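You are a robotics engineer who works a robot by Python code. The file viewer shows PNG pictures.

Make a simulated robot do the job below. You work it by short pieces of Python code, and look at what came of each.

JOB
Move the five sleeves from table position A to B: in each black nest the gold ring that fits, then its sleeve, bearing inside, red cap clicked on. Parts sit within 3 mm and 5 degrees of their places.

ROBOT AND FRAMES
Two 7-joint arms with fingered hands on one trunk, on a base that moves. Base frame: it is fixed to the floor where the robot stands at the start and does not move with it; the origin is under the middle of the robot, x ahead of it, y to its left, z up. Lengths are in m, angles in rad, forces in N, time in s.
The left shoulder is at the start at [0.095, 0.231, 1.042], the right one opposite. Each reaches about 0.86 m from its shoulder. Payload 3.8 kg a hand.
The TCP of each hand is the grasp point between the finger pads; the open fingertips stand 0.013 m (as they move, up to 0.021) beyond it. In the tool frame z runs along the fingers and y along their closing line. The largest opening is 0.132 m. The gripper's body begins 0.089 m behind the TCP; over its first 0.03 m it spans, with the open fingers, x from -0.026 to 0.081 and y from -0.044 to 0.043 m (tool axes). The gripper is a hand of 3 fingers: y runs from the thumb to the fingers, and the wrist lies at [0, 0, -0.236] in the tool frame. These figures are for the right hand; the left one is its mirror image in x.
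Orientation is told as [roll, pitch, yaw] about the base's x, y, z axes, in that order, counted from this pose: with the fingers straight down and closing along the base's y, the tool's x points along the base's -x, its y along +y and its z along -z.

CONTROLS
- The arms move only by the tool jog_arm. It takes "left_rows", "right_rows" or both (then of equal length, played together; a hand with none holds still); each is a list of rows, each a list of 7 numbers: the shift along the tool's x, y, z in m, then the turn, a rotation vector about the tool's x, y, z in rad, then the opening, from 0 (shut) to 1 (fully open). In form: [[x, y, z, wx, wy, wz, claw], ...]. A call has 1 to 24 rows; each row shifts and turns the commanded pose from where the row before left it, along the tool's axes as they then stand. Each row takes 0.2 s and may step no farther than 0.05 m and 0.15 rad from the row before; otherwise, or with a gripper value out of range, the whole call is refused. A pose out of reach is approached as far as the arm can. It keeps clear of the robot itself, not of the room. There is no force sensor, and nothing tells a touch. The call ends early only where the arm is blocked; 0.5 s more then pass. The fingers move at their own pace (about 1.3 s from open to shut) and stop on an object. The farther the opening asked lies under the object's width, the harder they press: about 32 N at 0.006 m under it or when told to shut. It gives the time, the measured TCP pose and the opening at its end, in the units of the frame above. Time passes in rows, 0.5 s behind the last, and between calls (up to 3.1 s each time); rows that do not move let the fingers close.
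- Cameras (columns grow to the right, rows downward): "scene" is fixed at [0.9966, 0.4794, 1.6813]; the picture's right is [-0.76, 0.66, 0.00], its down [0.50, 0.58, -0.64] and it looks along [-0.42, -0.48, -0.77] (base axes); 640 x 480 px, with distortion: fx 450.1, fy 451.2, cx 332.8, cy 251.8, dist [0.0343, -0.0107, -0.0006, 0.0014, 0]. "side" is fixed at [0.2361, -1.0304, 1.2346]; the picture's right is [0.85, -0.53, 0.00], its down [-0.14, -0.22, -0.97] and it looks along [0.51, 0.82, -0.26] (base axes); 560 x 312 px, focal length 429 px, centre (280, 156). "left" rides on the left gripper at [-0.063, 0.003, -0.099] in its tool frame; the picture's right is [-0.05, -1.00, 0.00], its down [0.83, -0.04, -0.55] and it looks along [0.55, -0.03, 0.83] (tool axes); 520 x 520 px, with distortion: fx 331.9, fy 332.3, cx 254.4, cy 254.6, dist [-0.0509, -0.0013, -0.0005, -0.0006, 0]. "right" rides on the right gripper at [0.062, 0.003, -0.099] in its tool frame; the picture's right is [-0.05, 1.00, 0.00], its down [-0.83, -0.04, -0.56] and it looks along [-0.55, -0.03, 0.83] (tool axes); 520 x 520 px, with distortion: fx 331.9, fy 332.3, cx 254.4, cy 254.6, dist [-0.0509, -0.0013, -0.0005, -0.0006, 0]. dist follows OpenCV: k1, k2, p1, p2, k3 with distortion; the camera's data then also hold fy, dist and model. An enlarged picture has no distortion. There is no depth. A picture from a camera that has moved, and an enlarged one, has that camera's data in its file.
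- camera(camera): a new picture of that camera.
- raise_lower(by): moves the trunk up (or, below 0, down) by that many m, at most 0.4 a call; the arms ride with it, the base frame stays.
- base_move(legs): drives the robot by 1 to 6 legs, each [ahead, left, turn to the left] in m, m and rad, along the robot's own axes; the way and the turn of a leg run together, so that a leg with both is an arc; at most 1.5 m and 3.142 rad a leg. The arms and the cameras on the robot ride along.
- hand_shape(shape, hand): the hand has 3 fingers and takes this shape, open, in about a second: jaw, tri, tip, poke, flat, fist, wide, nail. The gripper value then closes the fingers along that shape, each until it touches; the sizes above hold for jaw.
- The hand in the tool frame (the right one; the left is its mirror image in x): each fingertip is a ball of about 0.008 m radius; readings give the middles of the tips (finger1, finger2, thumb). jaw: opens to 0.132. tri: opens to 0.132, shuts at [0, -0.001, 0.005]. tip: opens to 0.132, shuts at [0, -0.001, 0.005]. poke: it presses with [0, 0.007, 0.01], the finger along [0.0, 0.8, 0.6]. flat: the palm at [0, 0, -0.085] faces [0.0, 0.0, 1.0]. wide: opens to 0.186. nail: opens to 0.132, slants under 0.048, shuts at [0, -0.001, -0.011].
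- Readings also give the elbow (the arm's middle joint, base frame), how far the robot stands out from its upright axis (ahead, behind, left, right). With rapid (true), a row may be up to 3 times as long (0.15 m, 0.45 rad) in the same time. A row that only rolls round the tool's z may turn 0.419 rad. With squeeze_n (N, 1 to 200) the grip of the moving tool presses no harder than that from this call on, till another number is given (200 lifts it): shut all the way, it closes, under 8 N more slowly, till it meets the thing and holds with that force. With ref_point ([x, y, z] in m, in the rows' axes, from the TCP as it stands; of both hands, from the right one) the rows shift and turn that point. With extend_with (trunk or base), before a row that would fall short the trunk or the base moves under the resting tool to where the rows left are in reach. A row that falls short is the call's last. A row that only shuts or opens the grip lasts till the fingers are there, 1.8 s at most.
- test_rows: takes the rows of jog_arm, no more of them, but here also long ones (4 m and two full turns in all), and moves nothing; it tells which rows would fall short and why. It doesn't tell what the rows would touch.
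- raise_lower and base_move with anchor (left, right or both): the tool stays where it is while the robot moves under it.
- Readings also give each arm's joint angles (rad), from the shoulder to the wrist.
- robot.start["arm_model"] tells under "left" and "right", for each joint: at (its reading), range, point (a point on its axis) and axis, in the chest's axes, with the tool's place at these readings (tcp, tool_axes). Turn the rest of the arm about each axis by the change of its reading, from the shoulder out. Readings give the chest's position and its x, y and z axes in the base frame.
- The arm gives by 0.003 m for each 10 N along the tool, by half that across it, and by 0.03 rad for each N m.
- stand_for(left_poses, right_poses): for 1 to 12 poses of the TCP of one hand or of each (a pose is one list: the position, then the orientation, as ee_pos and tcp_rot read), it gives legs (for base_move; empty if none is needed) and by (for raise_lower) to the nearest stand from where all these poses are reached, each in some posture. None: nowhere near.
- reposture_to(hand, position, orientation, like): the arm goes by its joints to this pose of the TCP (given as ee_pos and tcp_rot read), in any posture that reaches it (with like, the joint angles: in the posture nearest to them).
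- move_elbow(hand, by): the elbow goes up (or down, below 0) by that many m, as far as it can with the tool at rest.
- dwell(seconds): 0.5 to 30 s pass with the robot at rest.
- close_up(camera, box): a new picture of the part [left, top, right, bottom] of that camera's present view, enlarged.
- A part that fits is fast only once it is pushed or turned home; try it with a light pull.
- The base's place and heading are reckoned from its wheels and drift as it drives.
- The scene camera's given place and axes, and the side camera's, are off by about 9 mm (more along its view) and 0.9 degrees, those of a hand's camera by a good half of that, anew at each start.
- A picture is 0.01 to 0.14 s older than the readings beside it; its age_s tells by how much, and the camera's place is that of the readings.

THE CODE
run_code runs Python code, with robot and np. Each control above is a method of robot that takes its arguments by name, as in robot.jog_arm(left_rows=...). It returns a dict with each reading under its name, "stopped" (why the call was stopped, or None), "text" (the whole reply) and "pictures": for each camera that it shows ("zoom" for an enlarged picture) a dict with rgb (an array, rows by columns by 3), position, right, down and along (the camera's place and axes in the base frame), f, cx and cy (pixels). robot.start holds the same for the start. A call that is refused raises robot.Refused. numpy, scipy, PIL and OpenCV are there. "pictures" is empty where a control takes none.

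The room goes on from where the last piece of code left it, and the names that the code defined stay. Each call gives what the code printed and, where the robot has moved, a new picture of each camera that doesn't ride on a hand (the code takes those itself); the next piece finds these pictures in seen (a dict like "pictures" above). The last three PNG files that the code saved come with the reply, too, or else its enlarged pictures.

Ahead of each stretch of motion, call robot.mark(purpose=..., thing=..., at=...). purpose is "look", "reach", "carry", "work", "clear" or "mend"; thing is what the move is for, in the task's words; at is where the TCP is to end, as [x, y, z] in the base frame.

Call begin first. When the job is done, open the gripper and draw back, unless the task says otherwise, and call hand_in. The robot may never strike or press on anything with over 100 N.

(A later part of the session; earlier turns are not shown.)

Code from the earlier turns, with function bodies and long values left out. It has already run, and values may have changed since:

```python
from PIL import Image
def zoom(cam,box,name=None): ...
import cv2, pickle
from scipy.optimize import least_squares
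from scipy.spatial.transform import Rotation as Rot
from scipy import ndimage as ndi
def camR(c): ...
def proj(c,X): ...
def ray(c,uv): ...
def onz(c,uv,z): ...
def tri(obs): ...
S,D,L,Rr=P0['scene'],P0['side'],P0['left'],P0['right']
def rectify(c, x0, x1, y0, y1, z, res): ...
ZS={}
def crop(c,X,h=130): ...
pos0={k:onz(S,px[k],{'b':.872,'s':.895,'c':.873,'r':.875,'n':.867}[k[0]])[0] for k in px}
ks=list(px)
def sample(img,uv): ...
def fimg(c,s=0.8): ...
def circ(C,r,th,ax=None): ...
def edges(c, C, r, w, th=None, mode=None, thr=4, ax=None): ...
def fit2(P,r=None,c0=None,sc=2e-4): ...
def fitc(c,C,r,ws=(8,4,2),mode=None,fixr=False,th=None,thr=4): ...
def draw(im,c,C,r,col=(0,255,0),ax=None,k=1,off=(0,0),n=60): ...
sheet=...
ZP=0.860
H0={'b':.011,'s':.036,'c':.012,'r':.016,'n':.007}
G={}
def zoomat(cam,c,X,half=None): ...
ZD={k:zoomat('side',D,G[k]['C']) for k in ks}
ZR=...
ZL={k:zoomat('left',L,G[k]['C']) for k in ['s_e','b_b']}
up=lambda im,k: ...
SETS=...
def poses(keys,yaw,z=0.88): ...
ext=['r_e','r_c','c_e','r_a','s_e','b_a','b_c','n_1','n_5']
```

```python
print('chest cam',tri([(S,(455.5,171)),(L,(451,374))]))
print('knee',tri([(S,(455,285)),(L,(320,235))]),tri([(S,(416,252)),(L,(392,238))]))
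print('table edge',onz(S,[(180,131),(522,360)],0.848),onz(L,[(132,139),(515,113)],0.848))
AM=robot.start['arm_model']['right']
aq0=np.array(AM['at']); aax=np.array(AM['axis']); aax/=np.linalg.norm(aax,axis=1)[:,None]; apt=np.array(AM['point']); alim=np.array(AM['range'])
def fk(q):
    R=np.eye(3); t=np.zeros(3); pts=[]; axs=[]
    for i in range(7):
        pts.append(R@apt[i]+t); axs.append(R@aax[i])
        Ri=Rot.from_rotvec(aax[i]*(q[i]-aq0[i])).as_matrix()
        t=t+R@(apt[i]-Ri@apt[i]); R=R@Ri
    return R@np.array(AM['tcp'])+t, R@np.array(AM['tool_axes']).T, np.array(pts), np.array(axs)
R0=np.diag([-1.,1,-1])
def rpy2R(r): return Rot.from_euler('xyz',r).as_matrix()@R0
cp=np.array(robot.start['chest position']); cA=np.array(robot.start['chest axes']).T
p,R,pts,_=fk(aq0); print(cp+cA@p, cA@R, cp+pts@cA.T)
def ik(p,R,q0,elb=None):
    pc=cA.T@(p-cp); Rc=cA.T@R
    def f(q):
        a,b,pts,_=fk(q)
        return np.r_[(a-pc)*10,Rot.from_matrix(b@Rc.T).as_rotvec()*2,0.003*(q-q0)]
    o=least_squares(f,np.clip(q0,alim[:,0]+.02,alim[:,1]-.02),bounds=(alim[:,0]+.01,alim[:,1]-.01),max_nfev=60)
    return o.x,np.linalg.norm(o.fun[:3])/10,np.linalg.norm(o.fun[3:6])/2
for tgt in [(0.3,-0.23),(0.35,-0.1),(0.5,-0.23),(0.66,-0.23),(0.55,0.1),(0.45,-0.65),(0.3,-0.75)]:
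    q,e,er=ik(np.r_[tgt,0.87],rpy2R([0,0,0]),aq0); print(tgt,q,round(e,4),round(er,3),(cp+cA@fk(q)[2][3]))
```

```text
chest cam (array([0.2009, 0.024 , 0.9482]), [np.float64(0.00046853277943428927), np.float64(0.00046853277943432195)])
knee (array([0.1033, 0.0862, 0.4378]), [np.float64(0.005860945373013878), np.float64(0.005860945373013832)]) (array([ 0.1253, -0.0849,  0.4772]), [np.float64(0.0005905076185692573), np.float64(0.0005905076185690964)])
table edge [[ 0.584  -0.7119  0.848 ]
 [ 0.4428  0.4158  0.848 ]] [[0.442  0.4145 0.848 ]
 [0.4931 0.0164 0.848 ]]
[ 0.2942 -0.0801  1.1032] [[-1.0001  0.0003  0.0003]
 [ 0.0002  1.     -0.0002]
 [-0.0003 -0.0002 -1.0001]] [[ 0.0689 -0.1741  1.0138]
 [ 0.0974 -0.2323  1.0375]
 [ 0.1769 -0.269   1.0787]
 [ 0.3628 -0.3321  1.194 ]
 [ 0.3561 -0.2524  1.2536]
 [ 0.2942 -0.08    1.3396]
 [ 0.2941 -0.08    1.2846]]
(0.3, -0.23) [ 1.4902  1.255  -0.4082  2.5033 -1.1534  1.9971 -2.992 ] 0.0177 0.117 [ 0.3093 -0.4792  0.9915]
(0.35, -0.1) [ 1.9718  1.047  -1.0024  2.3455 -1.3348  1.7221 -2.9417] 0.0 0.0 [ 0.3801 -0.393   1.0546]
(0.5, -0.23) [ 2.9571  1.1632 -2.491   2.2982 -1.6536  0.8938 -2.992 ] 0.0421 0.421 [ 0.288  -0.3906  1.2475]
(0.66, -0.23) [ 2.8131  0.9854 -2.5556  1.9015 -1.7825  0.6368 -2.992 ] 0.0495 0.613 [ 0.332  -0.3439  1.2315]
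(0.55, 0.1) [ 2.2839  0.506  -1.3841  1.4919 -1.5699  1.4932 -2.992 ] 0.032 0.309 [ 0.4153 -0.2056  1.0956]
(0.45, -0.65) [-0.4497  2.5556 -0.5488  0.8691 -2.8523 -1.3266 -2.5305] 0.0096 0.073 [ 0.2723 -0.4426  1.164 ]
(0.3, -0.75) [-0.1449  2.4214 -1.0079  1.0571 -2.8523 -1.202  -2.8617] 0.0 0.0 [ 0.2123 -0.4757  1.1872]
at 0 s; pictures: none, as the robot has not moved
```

```python
def Rz(a): return Rot.from_euler('z',a).as_matrix()
def tobase(p,st): return Rz(-st[2])@(np.array(p)-[st[0],st[1],0])
def ikel(p,R,ez=1.12):
    pc=cA.T@(p-cp); Rc=cA.T@R; best=None
    for q7 in (0.5,):
        def f(q):
            a,b,pts,_=fk(q)
            return np.r_[(a-pc)*10,Rot.from_matrix(b@Rc.T).as_rotvec()*2,0.3*((cp+cA@pts[3])[2]-ez)]
        o=least_squares(f,[2.0,1.2,-1.2,1.5,-1.3,1.7,q7],bounds=(alim[:,0]+.01,alim[:,1]-.01),max_nfev=80)
    return o.x,np.linalg.norm(o.fun[:3])/10,np.linalg.norm(o.fun[3:6])/2,cp+cA@fk(o.x)[2][3]
ST1=(0.17,0.125,np.radians(27)); ST2=(0.155,0.02,np.radians(27))
YB=np.radians(97.3)
for st,keys in ((ST1,sum(SETS[:4],())),(ST2,SETS[4]+SETS[2])):
    print(st)
    for k in keys:
        out=[]
        for z in (0.875,0.95):
            q,e,er,el=ikel(tobase(np.r_[G[k]['C'][:2],z],st),rpy2R([0,0,YB-st[2]]))
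            out.append('%s %.4f %.3f el %.2f'%(np.round(q,2),e,er,el[2]))
        print(k,*out)
```

```text
(0.17, 0.125, np.float64(0.47123889803846897))
n_1 [ 2.01  2.29 -1.51  1.94 -1.29  1.51  0.43] 0.0000 0.000 el 1.12 [ 2.07  2.26 -1.33  1.84 -1.24  1.76  0.44] 0.0000 0.000 el 1.12
r_d [ 2.29  0.95 -1.51  1.59 -1.3   1.51  1.47] 0.0000 0.000 el 1.12 [ 2.27  0.92 -1.25  1.5  -1.32  1.77  1.47] 0.0000 0.000 el 1.12
s_b [ 2.22  1.68 -1.52  2.07 -1.3   1.51  1.2 ] 0.0000 0.000 el 1.12 [ 2.14  1.65 -1.19  1.97 -1.21  1.76  1.21] 0.0000 0.000 el 1.12
b_c [ 2.29  0.88 -1.4   1.91 -1.31  1.52  1.87] 0.0000 0.000 el 1.12 [ 2.27  0.85 -1.15  1.82 -1.26  1.76  1.87] 0.0000 0.000 el 1.12
c_b [ 2.42  1.87 -1.8   2.   -1.31  1.52  0.94] 0.0000 0.000 el 1.12 [ 2.1   1.84 -1.23  1.91 -1.22  1.76  0.94] 0.0000 0.000 el 1.12
n_2 [ 1.99  2.34 -1.58  1.71 -1.28  1.51  0.14] 0.0000 0.000 el 1.12 [ 2.05  2.32 -1.39  1.62 -1.29  1.77  0.14] 0.0000 0.000 el 1.12
r_b [ 2.24  1.43 -1.58  1.68 -1.3   1.51  1.06] 0.0000 0.000 el 1.12 [ 2.2   1.4  -1.3   1.59 -1.3   1.77  1.06] 0.0000 0.000 el 1.12
s_e [ 2.29  0.83 -1.36  2.02 -1.3   1.52  2.04] 0.0000 0.000 el 1.12 [ 2.27  0.8  -1.1   1.93 -1.23  1.76  2.05] 0.0000 0.000 el 1.12
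b_d [ 2.27  1.11 -1.55  1.55 -1.29  1.51  1.26] 0.0000 0.000 el 1.12 [ 2.24  1.08 -1.28  1.46 -1.33  1.77  1.26] 0.0000 0.000 el 1.12
c_e [ 2.26  1.3  -1.67  1.35 -1.26  1.51  0.85] 0.0000 0.000 el 1.12 [ 2.22  1.27 -1.37  1.25 -1.36  1.77  0.84] 0.0000 0.000 el 1.12
n_3 [ 1.96  2.31 -1.65  1.4  -1.25  1.51 -0.16] 0.0000 0.000 el 1.12 [ 2.03  2.29 -1.45  1.3  -1.34  1.77 -0.16] 0.0000 0.000 el 1.12
r_a [ 2.25  1.54 -1.68  1.51 -1.29  1.51  0.77] 0.0000 0.000 el 1.12 [ 2.19  1.51 -1.37  1.41 -1.33  1.77  0.76] 0.0000 0.000 el 1.12
s_c [ 2.23  1.35 -1.49  1.9  -1.3   1.52  1.37] 0.0000 0.000 el 1.12 [ 2.2   1.32 -1.22  1.81 -1.26  1.76  1.37] 0.0000 0.000 el 1.12
b_b [ 2.19  1.45 -1.3   2.45 -1.24  1.51  1.83] 0.0000 0.000 el 1.12 [ 2.15  1.41 -0.97  2.34 -1.05  1.75  1.85] 0.0000 0.000 el 1.12
c_a [ 2.17  1.78 -1.37  2.43 -1.24  1.51  1.48] 0.0000 0.000 el 1.12 [ 2.05  1.74 -0.96  2.32 -1.05  1.75  1.49] 0.0000 0.000 el 1.12
n_4 [ 1.83  2.17 -1.72  0.93 -1.09  1.5  -0.52] 0.0000 0.000 el 1.12 [ 1.96  2.13 -1.48  0.78 -1.36  1.77 -0.54] 0.0000 0.000 el 1.12
r_e [ 2.34  0.76 -1.75  0.94 -1.14  1.5   0.96] 0.0000 0.000 el 1.12 [ 2.31  0.73 -1.37  0.8  -1.4   1.78  0.94] 0.0000 0.000 el 1.12
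s_d [ 2.25  1.19 -1.46  1.89 -1.3   1.52  1.52] 0.0000 0.000 el 1.12 [ 2.22  1.16 -1.2   1.8  -1.26  1.76  1.53] 0.0000 0.000 el 1.12
b_e [ 2.29  0.94 -1.58  1.38 -1.27  1.51  1.25] 0.0000 0.000 el 1.12 [ 2.27  0.91 -1.3   1.28 -1.36  1.77  1.24] 0.0000 0.000 el 1.12
c_c [ 2.2   1.5  -1.41  2.23 -1.28  1.51  1.56] 0.0000 0.000 el 1.12 [ 2.15  1.47 -1.1   2.13 -1.15  1.75  1.57] 0.0000 0.000 el 1.12
(0.155, 0.02, np.float64(0.47123889803846897))
n_5 [ 1.7   2.1  -1.62  0.89 -1.05  1.49 -0.49] 0.0000 0.000 el 1.12 [ 1.86  2.06 -1.39  0.72 -1.34  1.77 -0.52] 0.0000 0.000 el 1.12
r_c [ 2.35  0.76 -1.8   0.87 -1.1   1.5   0.88] 0.0000 0.000 el 1.12 [ 2.32  0.72 -1.4   0.71 -1.4   1.78  0.86] 0.0000 0.000 el 1.12
s_a [ 2.2   1.71 -1.47  2.22 -1.28  1.51  1.32] 0.0000 0.000 el 1.12 [ 2.11  1.68 -1.12  2.12 -1.15  1.75  1.33] 0.0000 0.000 el 1.12
b_a [ 1.87  1.76 -1.    2.5  -1.21  1.55  1.57] 0.0001 0.000 el 1.11 [ 2.03  1.74 -0.89  2.39 -1.    1.74  1.57] 0.0000 0.000 el 1.12
c_d [ 2.31  0.8  -1.44  1.71 -1.3   1.52  1.75] 0.0000 0.000 el 1.12 [ 2.29  0.77 -1.19  1.62 -1.3   1.77  1.75] 0.0000 0.000 el 1.12
n_3 [ 1.98  2.25 -1.56  1.65 -1.28  1.51  0.18] 0.0000 0.000 el 1.12 [ 2.05  2.23 -1.38  1.56 -1.3   1.77  0.18] 0.0000 0.000 el 1.12
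r_a [ 2.27  1.24 -1.68  1.29 -1.25  1.51  0.84] 0.0000 0.000 el 1.12 [ 2.23  1.22 -1.37  1.19 -1.37  1.78  0.83] 0.0000 0.000 el 1.12
s_c [ 2.28  1.02 -1.53  1.57 -1.29  1.51  1.37] 0.0000 0.000 el 1.12 [ 2.25  1.   -1.26  1.48 -1.33  1.77  1.37] 0.0000 0.000 el 1.12
b_b [ 2.25  1.11 -1.37  2.14 -1.29  1.51  1.87] 0.0000 0.000 el 1.12 [ 2.22  1.07 -1.1   2.05 -1.19  1.76  1.88] 0.0000 0.000 el 1.12
c_a [ 2.21  1.39 -1.39  2.21 -1.28  1.51  1.65] 0.0000 0.000 el 1.12 [ 2.18  1.36 -1.1   2.11 -1.16  1.76  1.66] 0.0000 0.000 el 1.12
at 0 s; pictures: none, as the robot has not moved
```

```python
def arcleg(d,th):
    k=1 if abs(th)<1e-6 else (th/2)/np.sin(th/2)
    v=k*(Rz(-th/2)@np.r_[d[0],d[1],0]); return [float(v[0]),float(v[1]),float(th)]
st=ST1
pe=np.array([st[0],st[1],0])+Rz(st[2])@np.array(robot.start['right_ee_pos'])
robot.mark(purpose='reach',thing='gold ring',at=[float(x) for x in pe])
r=robot.base_move(legs=[arcleg(st[:2],st[2])])
print(r['text'])
last=r
c=robot.camera(camera='right'); print(c['text']); R1=c['pictures']['right']
Image.fromarray(R1['rgb']).save('a.png')
```

```text
time: 2.1
left_ee_pos: [0.4645, 0.6021, 1.1032]
left_tcp_rot: [0.0, 0.0, 0.477]
left_grip_width: 0.1318
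left_shape: jaw
left_fingertips: [[-0.0119, 0.0742, 0.0048], [0.0119, 0.0737, 0.0049], [0.0001, -0.0749, 0.0044]]
left_joint angles: [2.7, 1.421, -1.511, 1.527, -1.066, 2.011, -0.799]
left_elbow: [0.2043, 0.6536, 1.2038]
right_ee_pos: [0.4688, 0.1905, 1.1035]
right_tcp_rot: [0.0, 0.0, 0.474]
right_grip_width: 0.132
right_shape: jaw
right_fingertips: [[0.012, 0.0743, 0.0052], [-0.0118, 0.0742, 0.0052], [0.0001, -0.0749, 0.0038]]
right_joint angles: [2.492, 0.937, -0.777, 1.976, -0.777, 2.011, -2.796]
right_elbow: [0.6455, -0.0022, 1.195]
trunk travel left (down, up): [-0.325, 0.157]
robot x, y, heading: [0.1732, 0.1255, 0.477]
stands out: [0.566, 0.283, 0.522, 0.403]
chest position: [0.2145, 0.1506, 1.0254]
chest axes: [[0.7624, 0.3926, -0.5144], [-0.458, 0.8889, -0.0003], [0.4572, 0.2358, 0.8575]]
taken
at 2 s; pictures: scene, side, a.png
```

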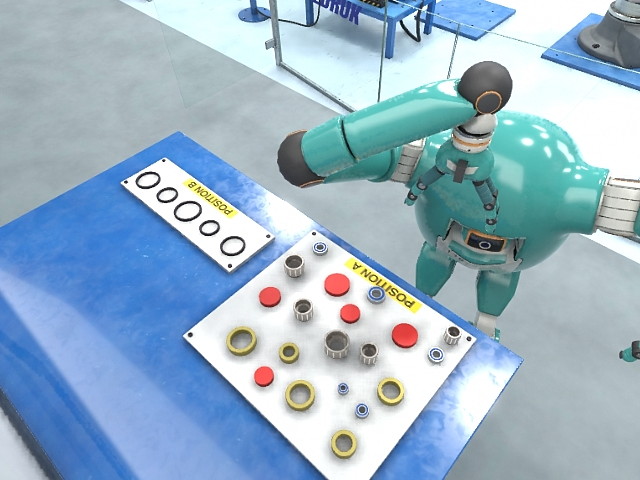

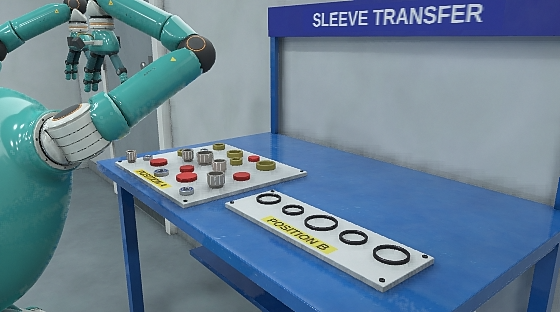

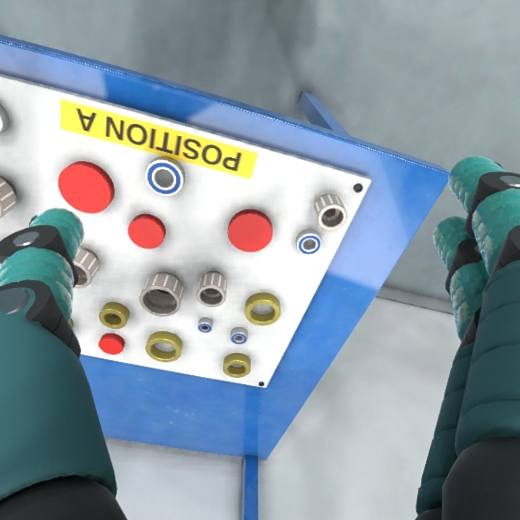

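```python
print({a:b for a,b in R1.items() if a!='rgb'})
for cam,rd in ((Rr,robot.start),(R1,last)):
    Rt=rpy2R(rd['right_tcp_rot']); print(Rt.T@(cam['position']-np.array(rd['right_ee_pos'])), camR(cam)@Rt)
c2=robot.camera(camera='right')['pictures']['right']; print(c2['position'],c2['right'],c2['along'])
print(open('now.json').read()[:1500])
ZR1={k:zoomat('right',R1,G[k]['C']) for k in ['b_b','b_c','b_d','b_e','s_c','s_d','s_e','c_a','c_c','c_d','c_e','r_b','r_c','r_d','r_e']}
print({a:b for a,b in ZR1['b_b'].items() if a!='rgb'})
Image.fromarray(np.vstack([np.hstack([ZR1[k]['rgb'] for k in kk]) for kk in (['b_b','b_c'],['r_d','c_d'])])).save('a.png')
```

```text
{'position': array([0.4105, 0.165 , 1.2014]), 'right': array([-0.4101,  0.912 ,  0.0004]), 'down': array([0.7582, 0.3407, 0.5559]), 'along': array([ 0.5068,  0.2284, -0.8312]), 'f': 331.9, 'cx': 254.4, 'cy': 254.6, 'fy': 332.3, 'dist': array([-0.0509, -0.0013, -0.0005, -0.0006,  0.    ]), 'model': 'radial', 'age_s': 0.035}
[ 0.0628  0.0035 -0.0965] [[-0.0535  0.9986 -0.0025]
 [-0.8305 -0.0459 -0.5551]
 [-0.5544 -0.0276  0.8318]]
[ 0.0635  0.0039 -0.0979] [[-0.0514  0.9987 -0.0005]
 [-0.8301 -0.0429 -0.5559]
 [-0.5552 -0.0282  0.8312]]
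[0.4105 0.165  1.2014] [-0.4101  0.912   0.0004] [ 0.5068  0.2284 -0.8312]
{"scene": "pics/090_scene", "side": "pics/090_side"}
{'position': array([0.4105, 0.165 , 1.2014]), 'right': array([-0.4101,  0.912 ,  0.0004]), 'down': array([0.7582, 0.3407, 0.5559]), 'along': array([ 0.5068,  0.2284, -0.8312]), 'f': 1936.8, 'cx': 838.0, 'cy': 732.6, 'age_s': 0.035}
at 2 s; pictures: a.png
```

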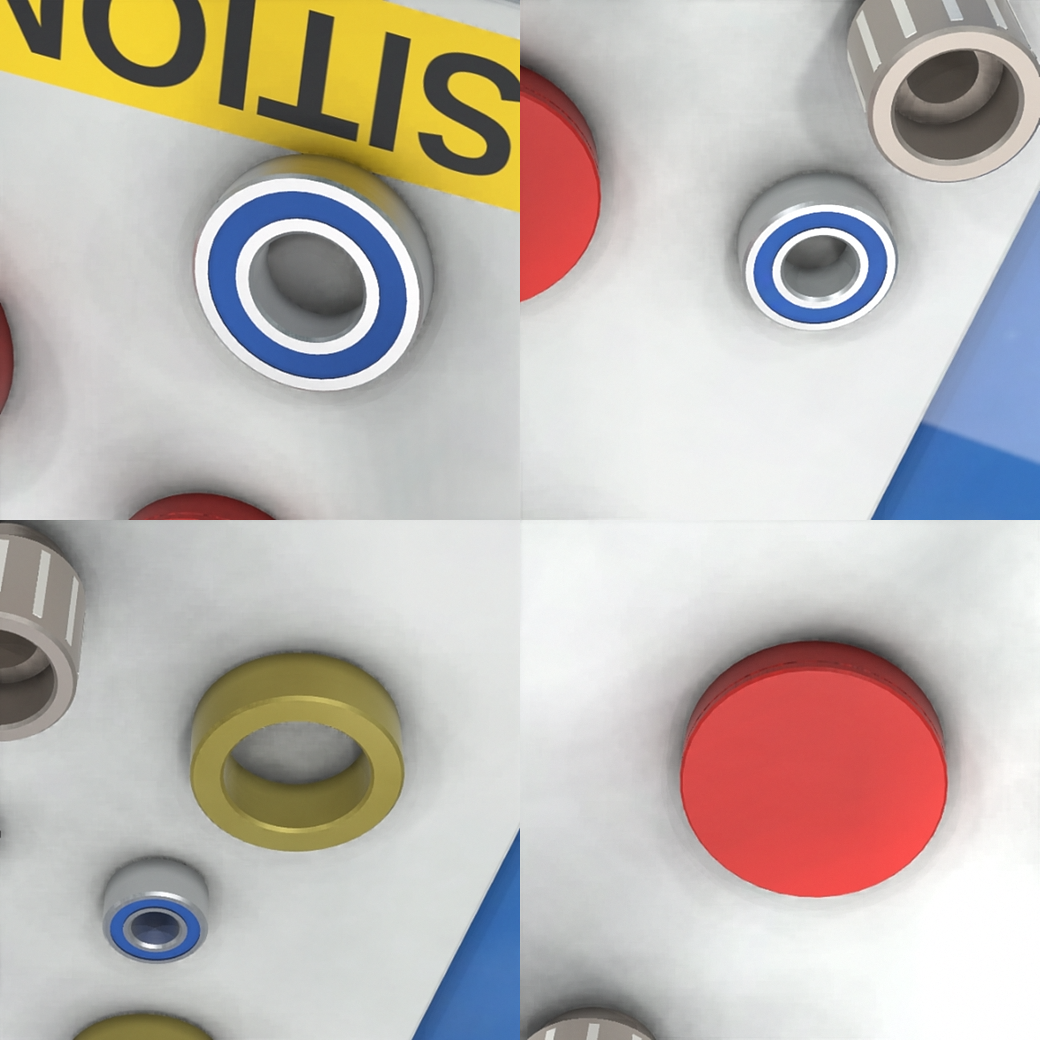

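```python
SZ={}
for s,i in zip(SETS,(2,0,4,1,3)):
    for k in s: SZ[k]=i
def blue_center(c,k,z):
    im=c['rgb'].astype(float); m=((im[...,2]-im[...,0])>60)&(im[...,2]>90)
    lab,n=ndi.label(m); u,v=proj(c,np.r_[G[k]['C'][:2],z])[0]; best=None
    for i in range(1,n+1):
        mm=lab==i
        if mm.sum()<80 or mm.sum()>40000: continue
        f=ndi.binary_fill_holes(mm)
        if f.sum()<1.25*mm.sum(): continue
        yy,xx=np.nonzero(f); d=np.hypot(xx.mean()-u,yy.mean()-v)
        if best is None or d<best[0]: best=(d,f)
    if best is None: return None
    cs=max(cv2.findContours(best[1].astype(np.uint8),cv2.RETR_EXTERNAL,cv2.CHAIN_APPROX_NONE)[0],key=len)[:,0].astype(float)
    x,res=fit2(onz(c,cs,z)); return fitc(c,np.r_[x[:2],z],x[2],ws=(2,2),mode=(1,0.3,-0.5))
def coarse(c,C,r,span=0.02,step=0.0005,rs=(1,)):
    # template search of a horizontal circle by edge strength
    im=fimg(c,1.2); g=np.sqrt((cv2.Sobel(im,cv2.CV_32F,1,0)**2+cv2.Sobel(im,cv2.CV_32F,0,1)**2).sum(2))/8
    g=np.minimum(g,8)[...,None]
    th=np.linspace(0,2*np.pi,60,endpoint=False); best=(-1,)
    dx=np.arange(-span,span+1e-9,step); DX,DY=np.meshgrid(dx,dx)
    sc=0
    for rr in (r if hasattr(r,'__len__') else [r]):
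        P=circ(C,rr,th)[None]+np.c_[DX.ravel(),DY.ravel(),0*DX.ravel()][:,None]
        uv=proj(c,P.reshape(-1,3)).reshape(-1,60,2); sc=sc+sample(g,uv)[...,0].mean(1)
    i=sc.argmax(); return np.array(C)+[DX.ravel()[i],DY.ravel()[i],0]
OBS=[] # (view, part, cam, edge pixels)
def rtop(k): 
    i=SZ[k]*0.0025
    return {'c':.0181+i,'r':.0186+i,'s':.0147+i,'n':.0245+i}[k[0]]
tiles=[]
for view,ZZ in (('S',ZS),('R0',ZR),('L0',ZL),('R1',ZR1),('D',ZD)):
    for k,c in ZZ.items():
        z=ZP+H0[k[0]]
        try:
            if k[0]=='b':
                o=blue_center(c,k,z)
                if o is None: continue
            else:
                if view=='D' and k in('r_d','c_c','s_c','s_b'): continue
                rs=[rtop(k)]+({'r':[rtop(k)-.007],'s':[rtop(k)-.0042],'n':[rtop(k)-.0045]}.get(k[0],[]))
                C=coarse(c,G[k]['C'],rs,span=0.03 if view!='S' else 0.002)
                o=fitc(c,C,rtop(k),ws=(3,2))
        except Exception as ex:
            print(view,k,ex); continue
        C,r_,res,e=o
        print(view,k,np.round((C-G[k]['C'])[:2]*1000,1),'D %.2f res %.2f'%(2000*r_,1000*res),len(e))
        OBS.append(dict(view=view,k=k,c=c,C=C,r=r_,e=e,uv=proj(c,C)[0]))
        im=c['rgb'].copy(); draw(im,c,C,r_); cc=dict(c); cc['rgb']=im
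        if view!='S': tiles.append(crop(cc,C,100))
while len(tiles)%8: tiles.append(tiles[0]*0)
Image.fromarray(np.vstack([np.hstack(tiles[i:i+8]) for i in range(0,len(tiles),8)])).save('a.png')
```

```text
S b_a [ 0.1 -0.4] D 30.74 res 0.01 120
S b_b [0.  0.1] D 35.18 res 0.02 120
S b_c [-1.   0.7] D 26.43 res 0.00 120
S b_d [0.3 0.4] D 17.83 res 0.00 120
S b_e [-0.  0.] D 22.16 res 0.01 120
S s_a [-0.3 -0.7] D 44.77 res 0.11 119
S s_b [ 0.1 -0.2] D 39.82 res 0.10 117
S s_c [-0. -0.] D 49.83 res 0.09 120
S s_d [-0.5 -0.3] D 34.85 res 0.10 120
S s_e [ 0.4 -0.1] D 29.35 res 0.02 104
S c_a [-0.3 -0.4] D 56.10 res 0.14 112
S c_b [-0.  0.] D 45.96 res 0.10 115
S c_c [ 0. -0.] D 41.09 res 0.08 111
S c_d [-0.4 -0.3] D 51.19 res 0.10 107
S c_e [-0.1 -0.5] D 36.04 res 0.09 115
S r_a [-0.2 -0.7] D 57.59 res 0.10 118
S r_b [0. 0.] D 37.76 res 0.11 120
S r_c [ 0. -0.] D 52.79 res 0.10 117
S r_d [ 0. -0.] D 47.86 res 0.08 110
S r_e [ 0. -0.] D 42.81 res 0.09 116
S n_1 [-0. -0.] D 59.43 res 0.07 110
S n_2 [-0.  0.] D 49.43 res 0.02 108
S n_3 [ 0.2 -0.3] D 69.27 res 0.09 104
S n_4 [-0. -0.] D 54.37 res 0.12 109
S n_5 [-0.  0.] D 64.31 res 0.13 111
R0 b_a [-3.6  9. ] D 30.22 res 0.07 120
R0 b_b [-3.6  8.2] D 34.67 res 0.07 120
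R0 s_a [-9.3  8.1] D 44.85 res 0.10 107
R0 s_b [-10.9   6.9] D 40.03 res 0.11 97
R0 s_c [-10.7   5.7] D 49.93 res 0.12 109
R0 c_a [-7.1  7.1] D 55.75 res 0.10 118
R0 c_b [-11.3   8.4] D 45.66 res 0.10 116
R0 c_c [-7.6  6.7] D 41.14 res 0.10 117
R0 c_e [-15.5   5.9] D 36.02 res 0.12 116
R0 r_a [-16.    7.1] D 57.16 res 0.14 113
R0 r_b [-13.3   6.4] D 38.09 res 0.12 106
R0 r_c [-14.4   5.2] D 52.80 res 0.14 106
R0 n_1 [-11.7  10.5] D 57.92 res 0.09 111
R0 n_2 [-12.2  12.4] D 48.21 res 0.10 116
R0 n_3 [-24.3  23.3] D 67.24 res 0.24 34
L0 s_e [ 3.8 -3. ] D 29.91 res 0.00 120
L0 b_b [ 4.8 -5.9] D 35.73 res 0.04 95
R1 b_b [1.9 8.2] D 34.88 res 0.04 120
R1 b_c [-2.   8.1] D 26.21 res 0.05 120
R1 b_d [-3.1 10.4] D 17.55 res 0.01 109
R1 b_e [-4.1  9.5] D 21.78 res 0.06 120
R1 s_c [-3.2  9.9] D 49.95 res 0.10 109
R1 s_d [-3.8  8.5] D 35.01 res 0.05 90
R1 s_e [-0.6  6.4] D 29.43 res 0.07 115
R1 c_a [0.8 8.7] D 56.06 res 0.07 119
R1 c_c [-0.6  9. ] D 41.24 res 0.05 118
R1 c_d [-1.7  7.1] D 51.20 res 0.06 120
R1 c_e [-6.1 11.8] D 36.05 res 0.03 116
R1 r_b [-4.2 11.4] D 38.09 res 0.08 114
R1 r_c [-6.6 10.8] D 52.68 res 0.09 111
R1 r_d [-4.6  7.8] D 48.05 res 0.08 106
R1 r_e [-8.2  9.1] D 42.99 res 0.09 114
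D b_a [16.7 34.6] D 32.04 res 0.17 115
D b_b [17.  45.3] D 39.17 res 0.43 95
D b_c [   3.6 -132.8] D 38.95 res 0.24 102
D s_a [15.6 28.8] D 43.23 res 0.35 104
D s_d [11.2 24.1] D 35.62 res 0.89 60
D s_e [12.9 31.6] D 27.57 res 0.42 69
D c_a [ 1.6 -7. ] D 55.65 res 0.49 56
D c_b [ 0.8 -7.2] D 45.50 res 0.45 67
D c_d [5.4 4.3] D 49.23 res 0.20 82
D c_e [6.  7.4] D 40.68 res 0.46 78
D r_a [23.9 29.7] D 56.47 res 0.84 82
D r_b [ -5.3 -18.3] D 35.41 res 0.36 68
D r_c [-23.7 -31.1] D 49.23 res 0.94 56
D r_e [-30.5   0.1] D 39.68 res 1.04 80
D n_1 [5.9 1.7] D 61.22 res 0.34 81
D n_2 [ 4.5 -0.5] D 50.12 res 0.29 72
D n_3 [ 3.8 -2.7] D 69.72 res 0.35 76
D n_4 [ 2.8 -4.4] D 53.98 res 0.30 77
D n_5 [ 1.9 -5.8] D 63.72 res 0.23 80
at 2 s; pictures: a.png
```

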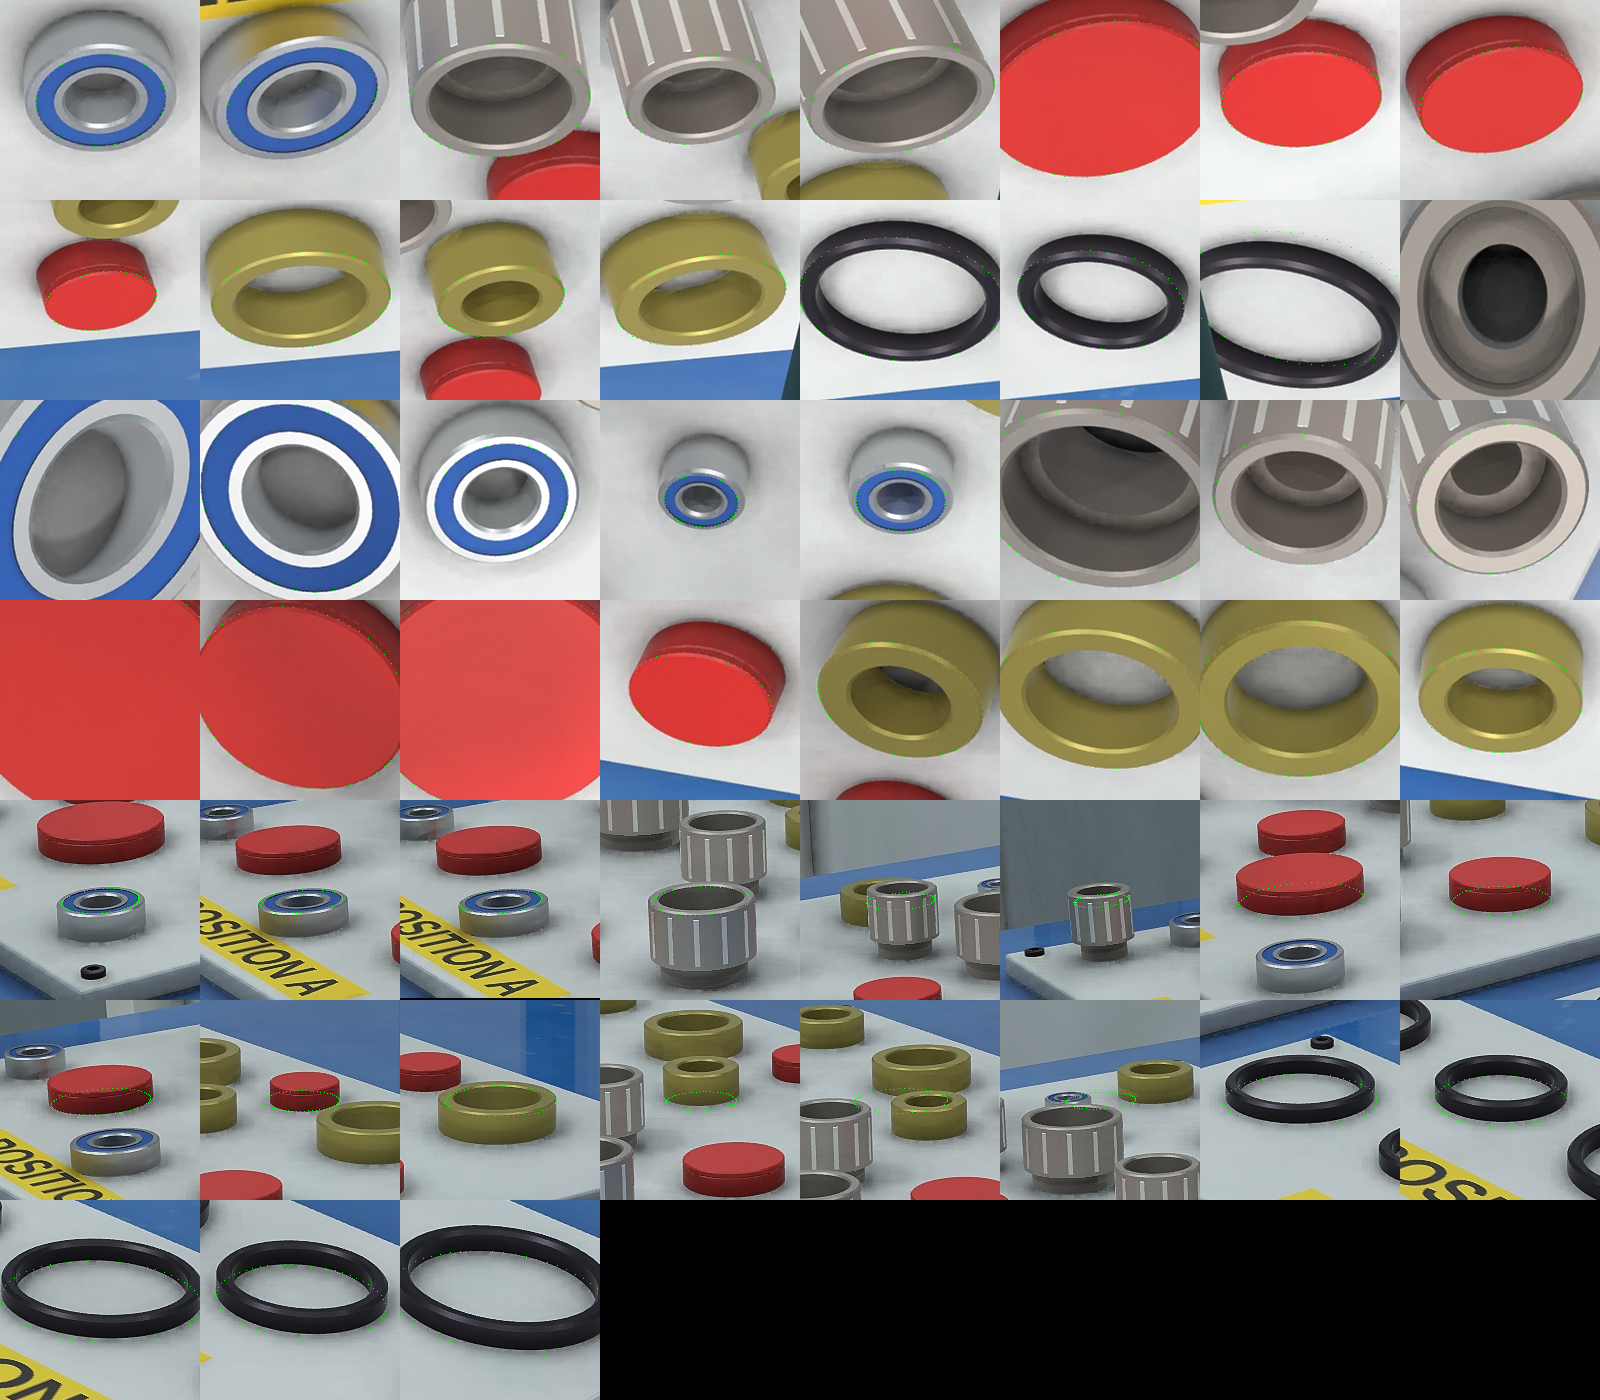

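```python
OBS=[o for o in OBS if not(o['view']=='D' and o['k'] not in('b_a','s_a','r_a')) and not(o['view']=='R0' and o['k']=='n_3')]
def corr(c,*ds):
    # corrected camera; each d = shift(3) and turn(3) in the camera's own axes
    R=camR(c); p=np.array(c['position'],float)
    for d in ds:
        p=p+R.T@d[:3]; R=Rot.from_rotvec(d[3:]).as_matrix().T@R
    o=dict(c); o['position']=p; o['right'],o['down'],o['along']=R; return o
def runBA(OBS,verbose=True):
    views=sorted({o['view'] for o in OBS}); hv=[v for v in views if v[0]=='R']
    idx={}; x0=[]; sg=[]
    def add(n,v,s):
        idx[n]=slice(len(x0),len(x0)+len(v)); x0.extend(v); sg.extend(s)
    add('S',[0]*6,[.006]*3+[.01]*3); add('D',[0]*6,[.006]*3+[.01]*3); add('L0',[0]*6,[.0035]*3+[.006]*3); add('R',[0]*6,[.0035]*3+[.006]*3)
    for v in hv: add(v,[0]*6,[.0007]*3+[.001]*3)
    add('base0',[0]*3,[.003,.003,.005])
    for t in 'bscrn': add('z'+t,[ZP+H0[t]],[.01])
    for k in ks: add(k,list(G[k]['C'][:2]),[.05]*2)
    x0=np.array(x0,float); sg=np.array(sg)
    def camof(x,o):
        v=o['view']; c={a:b for a,b in o['c'].items() if a not in('rgb','_f')}
        c=corr(c,x[idx['R']],x[idx[v]]) if v[0]=='R' else corr(c,x[idx[v]])
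        if v in('R0','L0'):
            b=x[idx['base0']]; Q=Rz(b[2]); c['position']=Q@c['position']+[b[0],b[1],0]
            for a in('right','down','along'): c[a]=Q@c[a]
        return c
    def f(x):
        out=[]; cache={}
        for o in OBS:
            if o['view'] not in cache:
                c=camof(x,o); cache[o['view']]=(c['position'],camR(c))
            p,R=cache[o['view']]; c=o['c']
            Y=R@(np.r_[x[idx[o['k']]],x[idx['z'+o['k'][0]]]]-p)
            s=.00006 if o['k'][0]=='b' else .0002
            out.append((Y[:2]/Y[2]-(o['uv']-[c['cx'],c['cy']])/c['f'])*Y[2]/s)
        return np.r_[np.concatenate(out),(x-x0)/sg]
    o=least_squares(f,x0,x_scale=sg,loss='soft_l1',f_scale=2); x=o.x
    cov=np.linalg.inv(o.jac.T@o.jac); sd=np.sqrt(np.diag(cov))
    if verbose:
        for n in idx:
            if n not in ks or n in('r_d','n_1','n_5'): print(n,x[idx[n]],'+-',sd[idx[n]])
        rr=o.fun[:2*len(OBS)].reshape(-1,2); print('rms',rr.std(),[(ob['view'],ob['k'],np.round(a,1)) for ob,a in zip(OBS,rr) if abs(a).max()>2.5])
    return {n:x[idx[n]] for n in idx}
BA=runBA(OBS)
```

```text
S [ 0.0049  0.0017  0.0005  0.0003 -0.0034  0.0053] +- [0.0032 0.0026 0.0037 0.0012 0.0025 0.0028]
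D [ 0.0108 -0.0022  0.0034 -0.0074 -0.0138 -0.0068] +- [0.0066 0.0051 0.0051 0.0039 0.0052 0.0044]
L0 [-0.0017 -0.0021  0.0024 -0.0009 -0.0094  0.0071] +- [0.0028 0.0026 0.0025 0.0056 0.0062 0.005 ]
R [-0.0011 -0.0009 -0.0025 -0.011  -0.0123  0.0121] +- [0.0024 0.0022 0.0022 0.001  0.0022 0.003 ]
R0 [-0.0001  0.0001 -0.     -0.0008  0.0003 -0.0004] +- [0.0007 0.0006 0.0006 0.0009 0.0009 0.001 ]
R1 [ 0.0001 -0.0002 -0.0001  0.0005 -0.0005  0.0007] +- [0.0007 0.0006 0.0006 0.0009 0.0009 0.001 ]
base0 [ 0.0016 -0.0009  0.0074] +- [0.0016 0.0018 0.0015]
zb [0.8749] +- [0.0025]
zs [0.8983] +- [0.0025]
zc [0.8746] +- [0.0025]
zr [0.8785] +- [0.0025]
zn [0.8688] +- [0.0026]
r_d [0.6964 0.2975] +- [0.0026 0.0024]
n_1 [ 0.7203 -0.1998] +- [0.0032 0.003 ]
n_5 [ 0.764  -0.5472] +- [0.0041 0.0041]
rms 0.4573513926957644 []
at 2 s; pictures: none, as the robot has not moved
```

```python
for k in ks: G[k]['C']=np.r_[BA[k],BA['z'+k[0]]]
DIA=lambda k:{'b':.020,'s':.030,'c':.0365,'r':.038,'n':.0495}[k[0]]+.005*SZ[k]
def clear(k,yaw,present,margin=0.007):
    R=rpy2R([0,0,yaw]); y=DIA(k)/2+0.008+margin; best=1
    for t in ([.012,y,0],[-.012,y,0],[0,-y,0]):
        for j in present:
            if j==k or j[0]=='n': continue
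            for ext,rad in ((0,.009),)+(((.008,.012),) if j[0]=='s' else ()):
                p=G[k]['C']+R@(np.array(t)+[0,np.sign(t[1])*ext,0])
                best=min(best,np.linalg.norm((p-G[j]['C'])[:2])-DIA(j)/2-rad)
    return best
ORDER=[SETS[i] for i in (0,1,3,2,4)]
present=set(ks); yaws=np.arange(-140,-340,-15)
print('    ',*['%4d'%y for y in yaws])
for s in ORDER:
    for k in s[1:]:
        print(k,'',*['%4d'%(1000*clear(k,np.radians(y),present)) for y in yaws]); present.discard(k)
Image.fromarray(zoom('side',[20,10,170,95])['rgb']).save('a.png')
Image.fromarray(zoom('scene',[390,110,550,230])['rgb']).save('b.png')
```

```text
-140 -155 -170 -185 -200 -215 -230 -245 -260 -275 -290 -305 -320 -335
r_d    11   10    2    2    2    2    9   17    8    4    6   13   22   21
s_b    16   18   17   16   20   27   29   27   29   28   27   28   22   18
b_c     4    4    7    4    4    0   -9  -15  -12  -14  -14   -6    3    8
c_b    46   58   51   38   26   15    8    7    8    7   12   22   34   47
r_b    14   23   26   22   19   20   14    7    4    5   10   16   13   16
s_e    27   24   25   30   36   44   52   52   44   37   31   27   27   29
b_d    16   10    7    6    8   13   13   14   19   17   17   10    5    3
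c_e    14   11   12   17   17   17   21   28   33   24   17   11    9   11
r_e    41   42   38   28   18   10    6    8    7    6   11   20   29   39
s_d   -13  -12  -13   -7    1   12   23   21   19   15    4   -4  -11  -11
b_e    52   51   50   52   56   58   59   63   69   65   59   55   53   53
c_c    19   11    5    4    7    4    5    3    7    9    7    9   16   22
r_a    96   89   86   87   92  101  111  117  117  109  102   94   88   85
s_c    59   69   80   76   65   56   48   43   42   45   52   61   64   67
b_b    15   16   14   17   23   31   41   51   45   36   28   21   17   17
c_a    17   19   17   21   31   39   41   48   58   55   42   30   21   18
r_c   175  184  194  200  189  179  170  164  162  163  162  162  166  173
s_a    43   53   56   46   35   26   20   17   19   17   18   23   31   41
b_a   231  226  222  221  223  227  232  240  248  243  235  227  222  220
c_d  1000 1000 1000 1000 1000 1000 1000 1000 1000 1000 1000 1000 1000 1000
at 2 s; pictures: a.png, b.png
```

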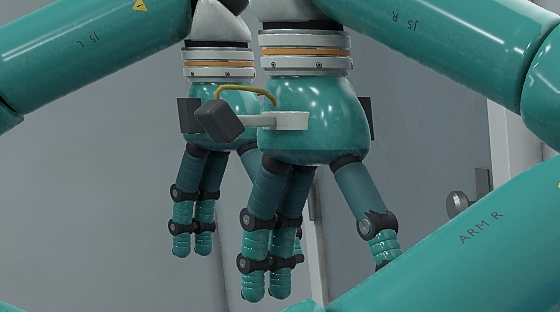

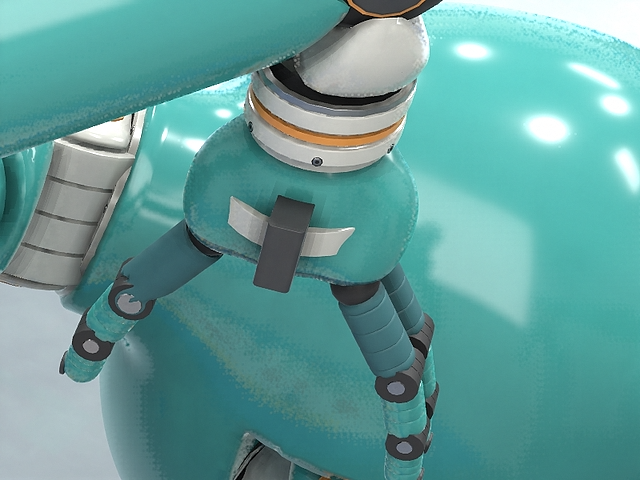

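```python
class St: pass
cm=St(); cm.p=np.array([0.4686,0.1905,1.1035]); cm.R=rpy2R([0,0,0.4755]); cm.yaw=0.4755; cm.claw=1.0
LOG=[]
def ss(t): t=np.clip(t,0,1); return t*t*(3-2*t)
def trap(t,a=0.2):
    t=np.clip(t,0,1); v=1/(1-a)
    return np.where(t<a,v*t*t/(2*a),np.where(t>1-a,1-v*(1-t)**2/(2*a),v*(t-a/2)))
def mkrows(way):
    p,R=cm.p.copy(),cm.R.copy(); rows=[]
    for q,Rq,cl in way:
        rows.append([float(v) for v in np.r_[R.T@(q-p),Rot.from_matrix(R.T@Rq).as_rotvec(),cl]]); p,R=np.array(q,float),Rq
    return rows
def play(way,yaw=None,test=False,**kw):
    global last
    rows=mkrows(way)
    if test: return robot.test_rows(right_rows=rows)['text']
    r=robot.jog_arm(right_rows=rows,**kw); last=r
    cm.p,cm.R,cm.claw=np.array(way[-1][0],float),way[-1][1],way[-1][2]
    if yaw is not None: cm.yaw=yaw
    e=np.array(r['right_ee_pos'])-cm.p; er=Rot.from_matrix(rpy2R(r['right_tcp_rot'])@cm.R.T).as_rotvec()
    LOG.append((cm.p.copy(),cm.R.copy(),r))
    print('t %.1f stop %s cmd'%(r['time'],r['stopped']),cm.p,'read-cmd mm',np.round(e*1000,1),'mrad',np.round(er*1000,1),'w',r['right_grip_width'],'elbow z',r['right_elbow'][2],'q',r['right_joint angles'])
    print('  tips',r['right_fingertips'],'chest',r['chest position'])
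    if r['stopped']: print(r['text'])
    return r
def okrows(way):
    a=np.array(mkrows(way)); return np.linalg.norm(a[:,:3],axis=1).max()<0.048 and np.linalg.norm(a[:,3:6],axis=1).max()<0.148
def show(c,name): Image.fromarray(c['rgb']).save(name)
def rcam(): return robot.camera(camera='right')['pictures']['right']
goal=np.r_[G['r_d']['C'][:2],0.935]; yg=np.radians(-140); N=24
way=[]
for t in np.arange(1,N+1)/N:
    p=cm.p+(goal-cm.p)*np.r_[ss(t*1.1),ss(t*1.1),ss(t)]
    way.append((p,rpy2R([0,0,cm.yaw+(yg-cm.yaw)*float(trap(t,0.16))]),float(1+(0.062/0.132-1)*ss(t*1.3))))
print(okrows(way),play(way,test=True))
```

```text
True every row is in reach
right fingertips at the last pose, as now bent (base frame): [[0.752, 0.248, 0.931], [0.734, 0.233, 0.931], [0.647, 0.355, 0.932]]
at 2 s; pictures: scene, side
```

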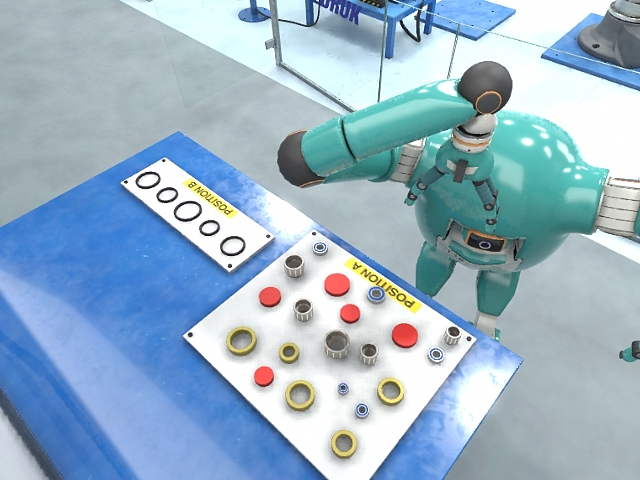

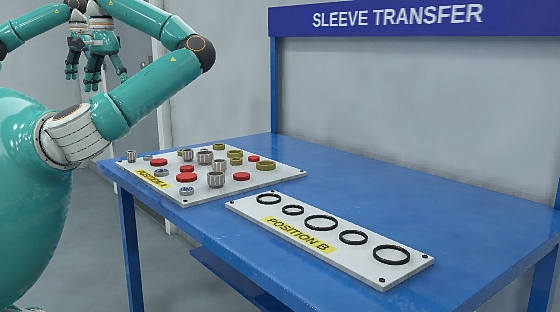

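```python
def mark(purpose,thing,p): robot.mark(purpose=purpose,thing=thing,at=[round(float(v),4) for v in p])
mark('reach','gold ring',np.r_[goal[:2],0.879])
r=play(way,yg)
R2=rcam(); show(R2,'a.png')
```

```text
t 7.2 stop None cmd [0.6964 0.2975 0.935 ] read-cmd mm [-1.1 -0.8  0.6] mrad [-1.3  1.5  1.5] w 0.0612 elbow z 1.1634 q [2.435, 0.956, -1.567, 1.527, -1.173, 1.567, -0.726]
  tips [[0.0122, 0.0388, 0.0052], [-0.0123, 0.0391, 0.0052], [0.0005, -0.0401, 0.0033]] chest [0.217, 0.1508, 1.0257]
at 7 s; pictures: scene, side, a.png
```

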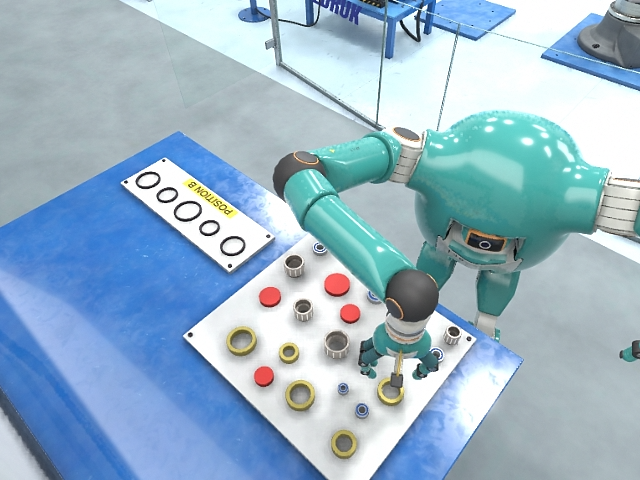

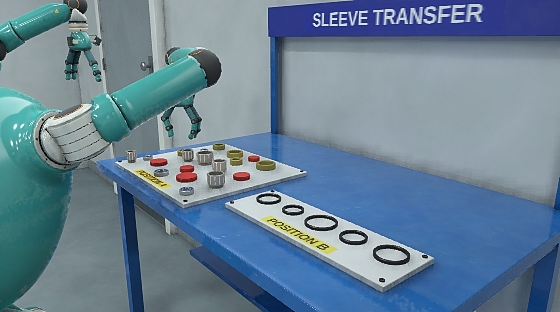

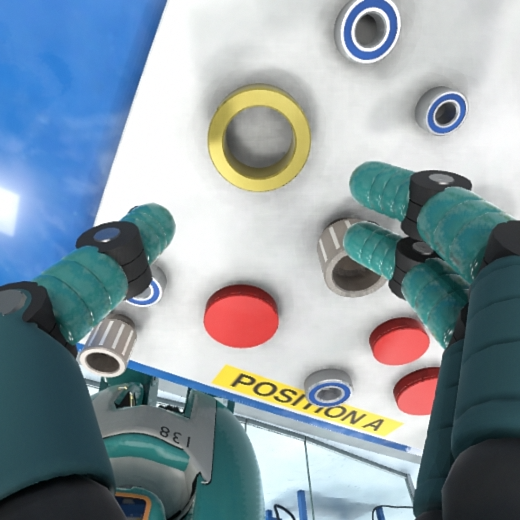

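```python
def zoomfit(cam,c,X,rad,cc=None):
    cc=cc or c
    dep=(np.array(X)-cc['position'])@camR(cc)[2]
    return zoomat(cam,cc,X,half=max(c['f']*rad/dep,c['rgb'].shape[1]/12))
R2c=corr(R2,BA['R'])
ZR2={k:zoomfit('right',R2,G[k]['C'],DIA(k)/2+.009,R2c) for k in ['r_d','b_e','b_d','c_d','c_c','b_b','s_e']}
ZT2=[zoom('right',[105,180,195,270]),zoom('right',[325,145,475,295])]
Image.fromarray(np.vstack([np.hstack([ZR2['r_d']['rgb'],ZR2['b_e']['rgb']]),np.hstack([ZT2[0]['rgb'],ZT2[1]['rgb']])])).save('a.png')
Image.fromarray(up(zoomat('side',D,[0.6964,0.2975,0.94])['rgb'],2)).save('b.png')
```

```text
at 7 s; pictures: a.png, b.png
```

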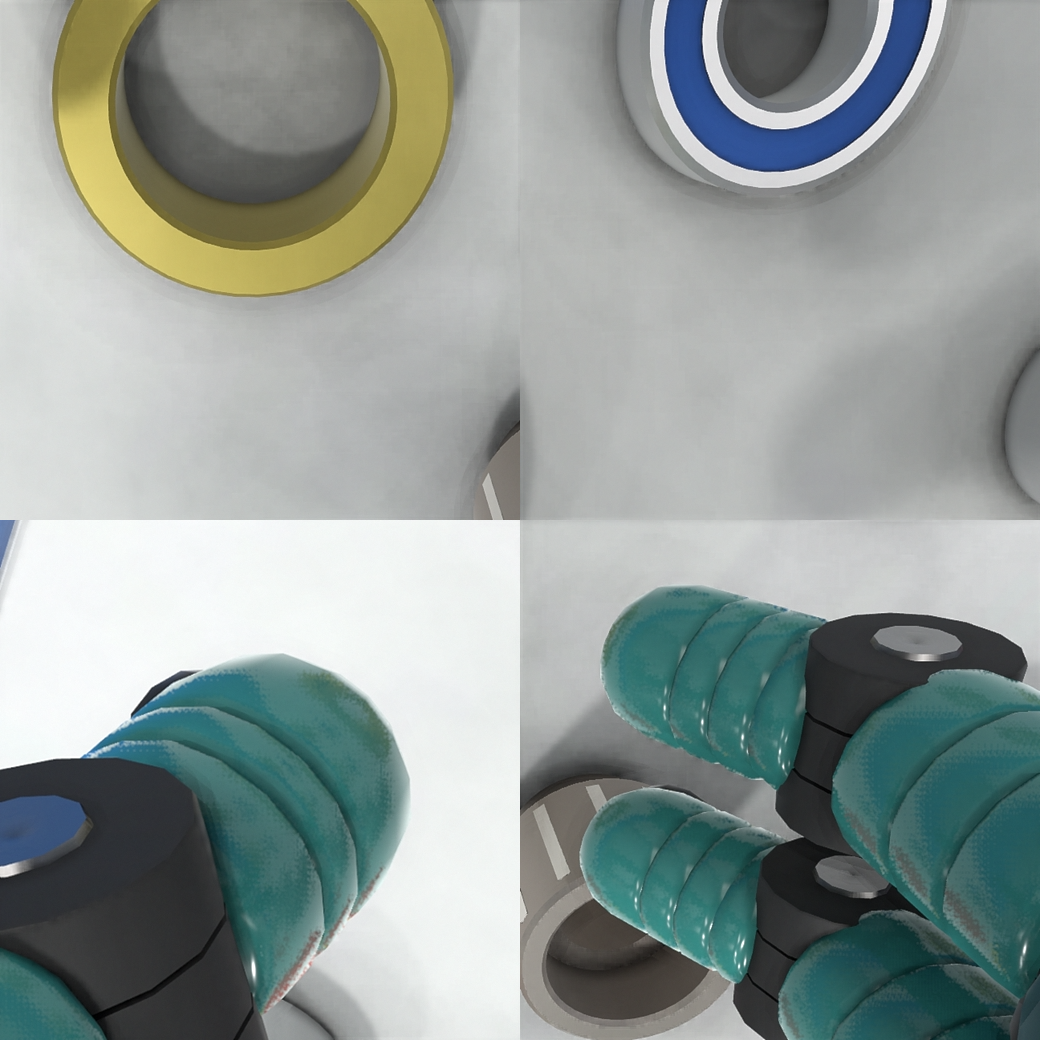

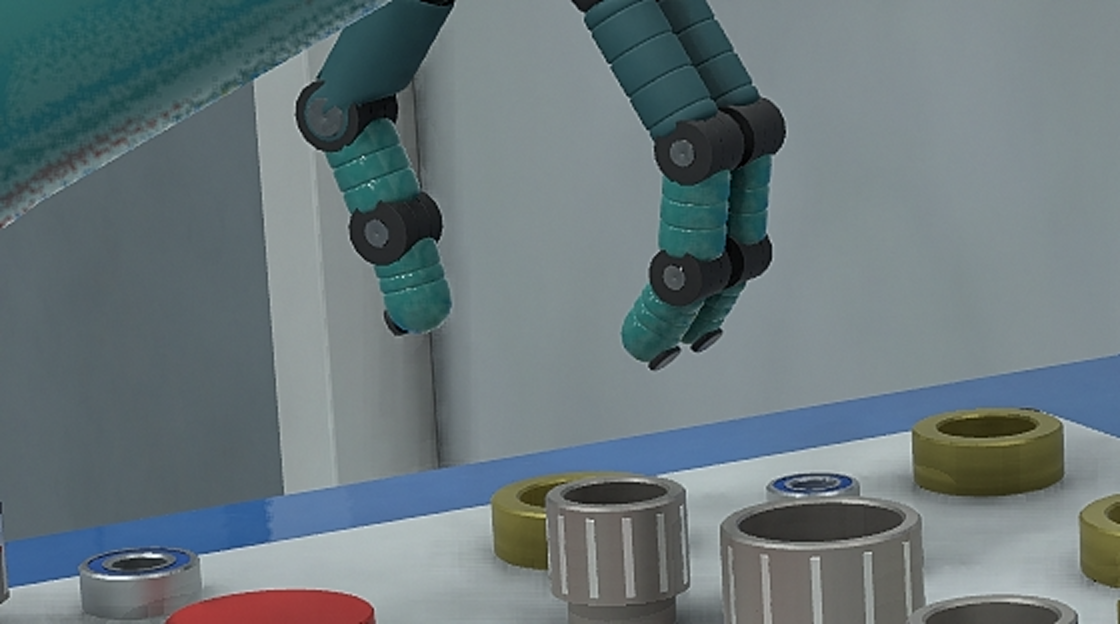

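```python
print({a:b for a,b in R2.items() if a not in('rgb','_f')})
print(proj(R2c,G['r_d']['C']),proj(R2,G['r_d']['C']),proj(R2c,G['b_e']['C']),proj(R2c,G['c_d']['C']),G['r_d'])
print({a:b for a,b in ZR2['r_d'].items() if a not in('rgb','_f')},proj(corr(ZR2['r_d'],BA['R']),G['r_d']['C']))
Rt=rpy2R(last['right_tcp_rot']); print(Rt.T@(R2['position']-np.array(last['right_ee_pos'])), camR(R2)@Rt)
print(cm.R.T@(R2['position']-cm.p), camR(R2)@cm.R)
```

```text
{'position': array([0.7451, 0.3349, 1.0324]), 'right': array([ 0.6036, -0.7974, -0.0002]), 'down': array([-0.6624, -0.5015,  0.5565]), 'along': array([-0.4439, -0.3357, -0.8309]), 'f': 331.9, 'cx': 254.4, 'cy': 254.6, 'fy': 332.3, 'dist': array([-0.0509, -0.0013, -0.0005, -0.0006,  0.    ]), 'model': 'radial', 'age_s': 0.033}
[[260.6756 182.6974]] [[255.2864 183.779 ]] [[366.4168  78.9928]] [[242.503  343.1384]] {'C': array([0.6964, 0.2975, 0.8785]), 'r': np.float64(0.02395609036401412)}
{'position': array([0.7451, 0.3349, 1.0324]), 'right': array([ 0.6036, -0.7974, -0.0002]), 'down': array([-0.6624, -0.5015,  0.5565]), 'along': array([-0.4439, -0.3357, -0.8309]), 'f': 1273.9, 'cx': 233.8, 'cy': 537.5, 'age_s': 0.033} [[257.977  261.2722]]
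[ 0.0625  0.0028 -0.0969] [[-0.0517  0.9987  0.0003]
 [-0.8309 -0.0428 -0.5548]
 [-0.5541 -0.0289  0.832 ]]
[ 0.0614  0.0027 -0.0974] [[-0.0502  0.9987  0.0002]
 [-0.8298 -0.0416 -0.5565]
 [-0.5558 -0.0281  0.8308]]
at 7 s; pictures: none, as the robot has not moved
```

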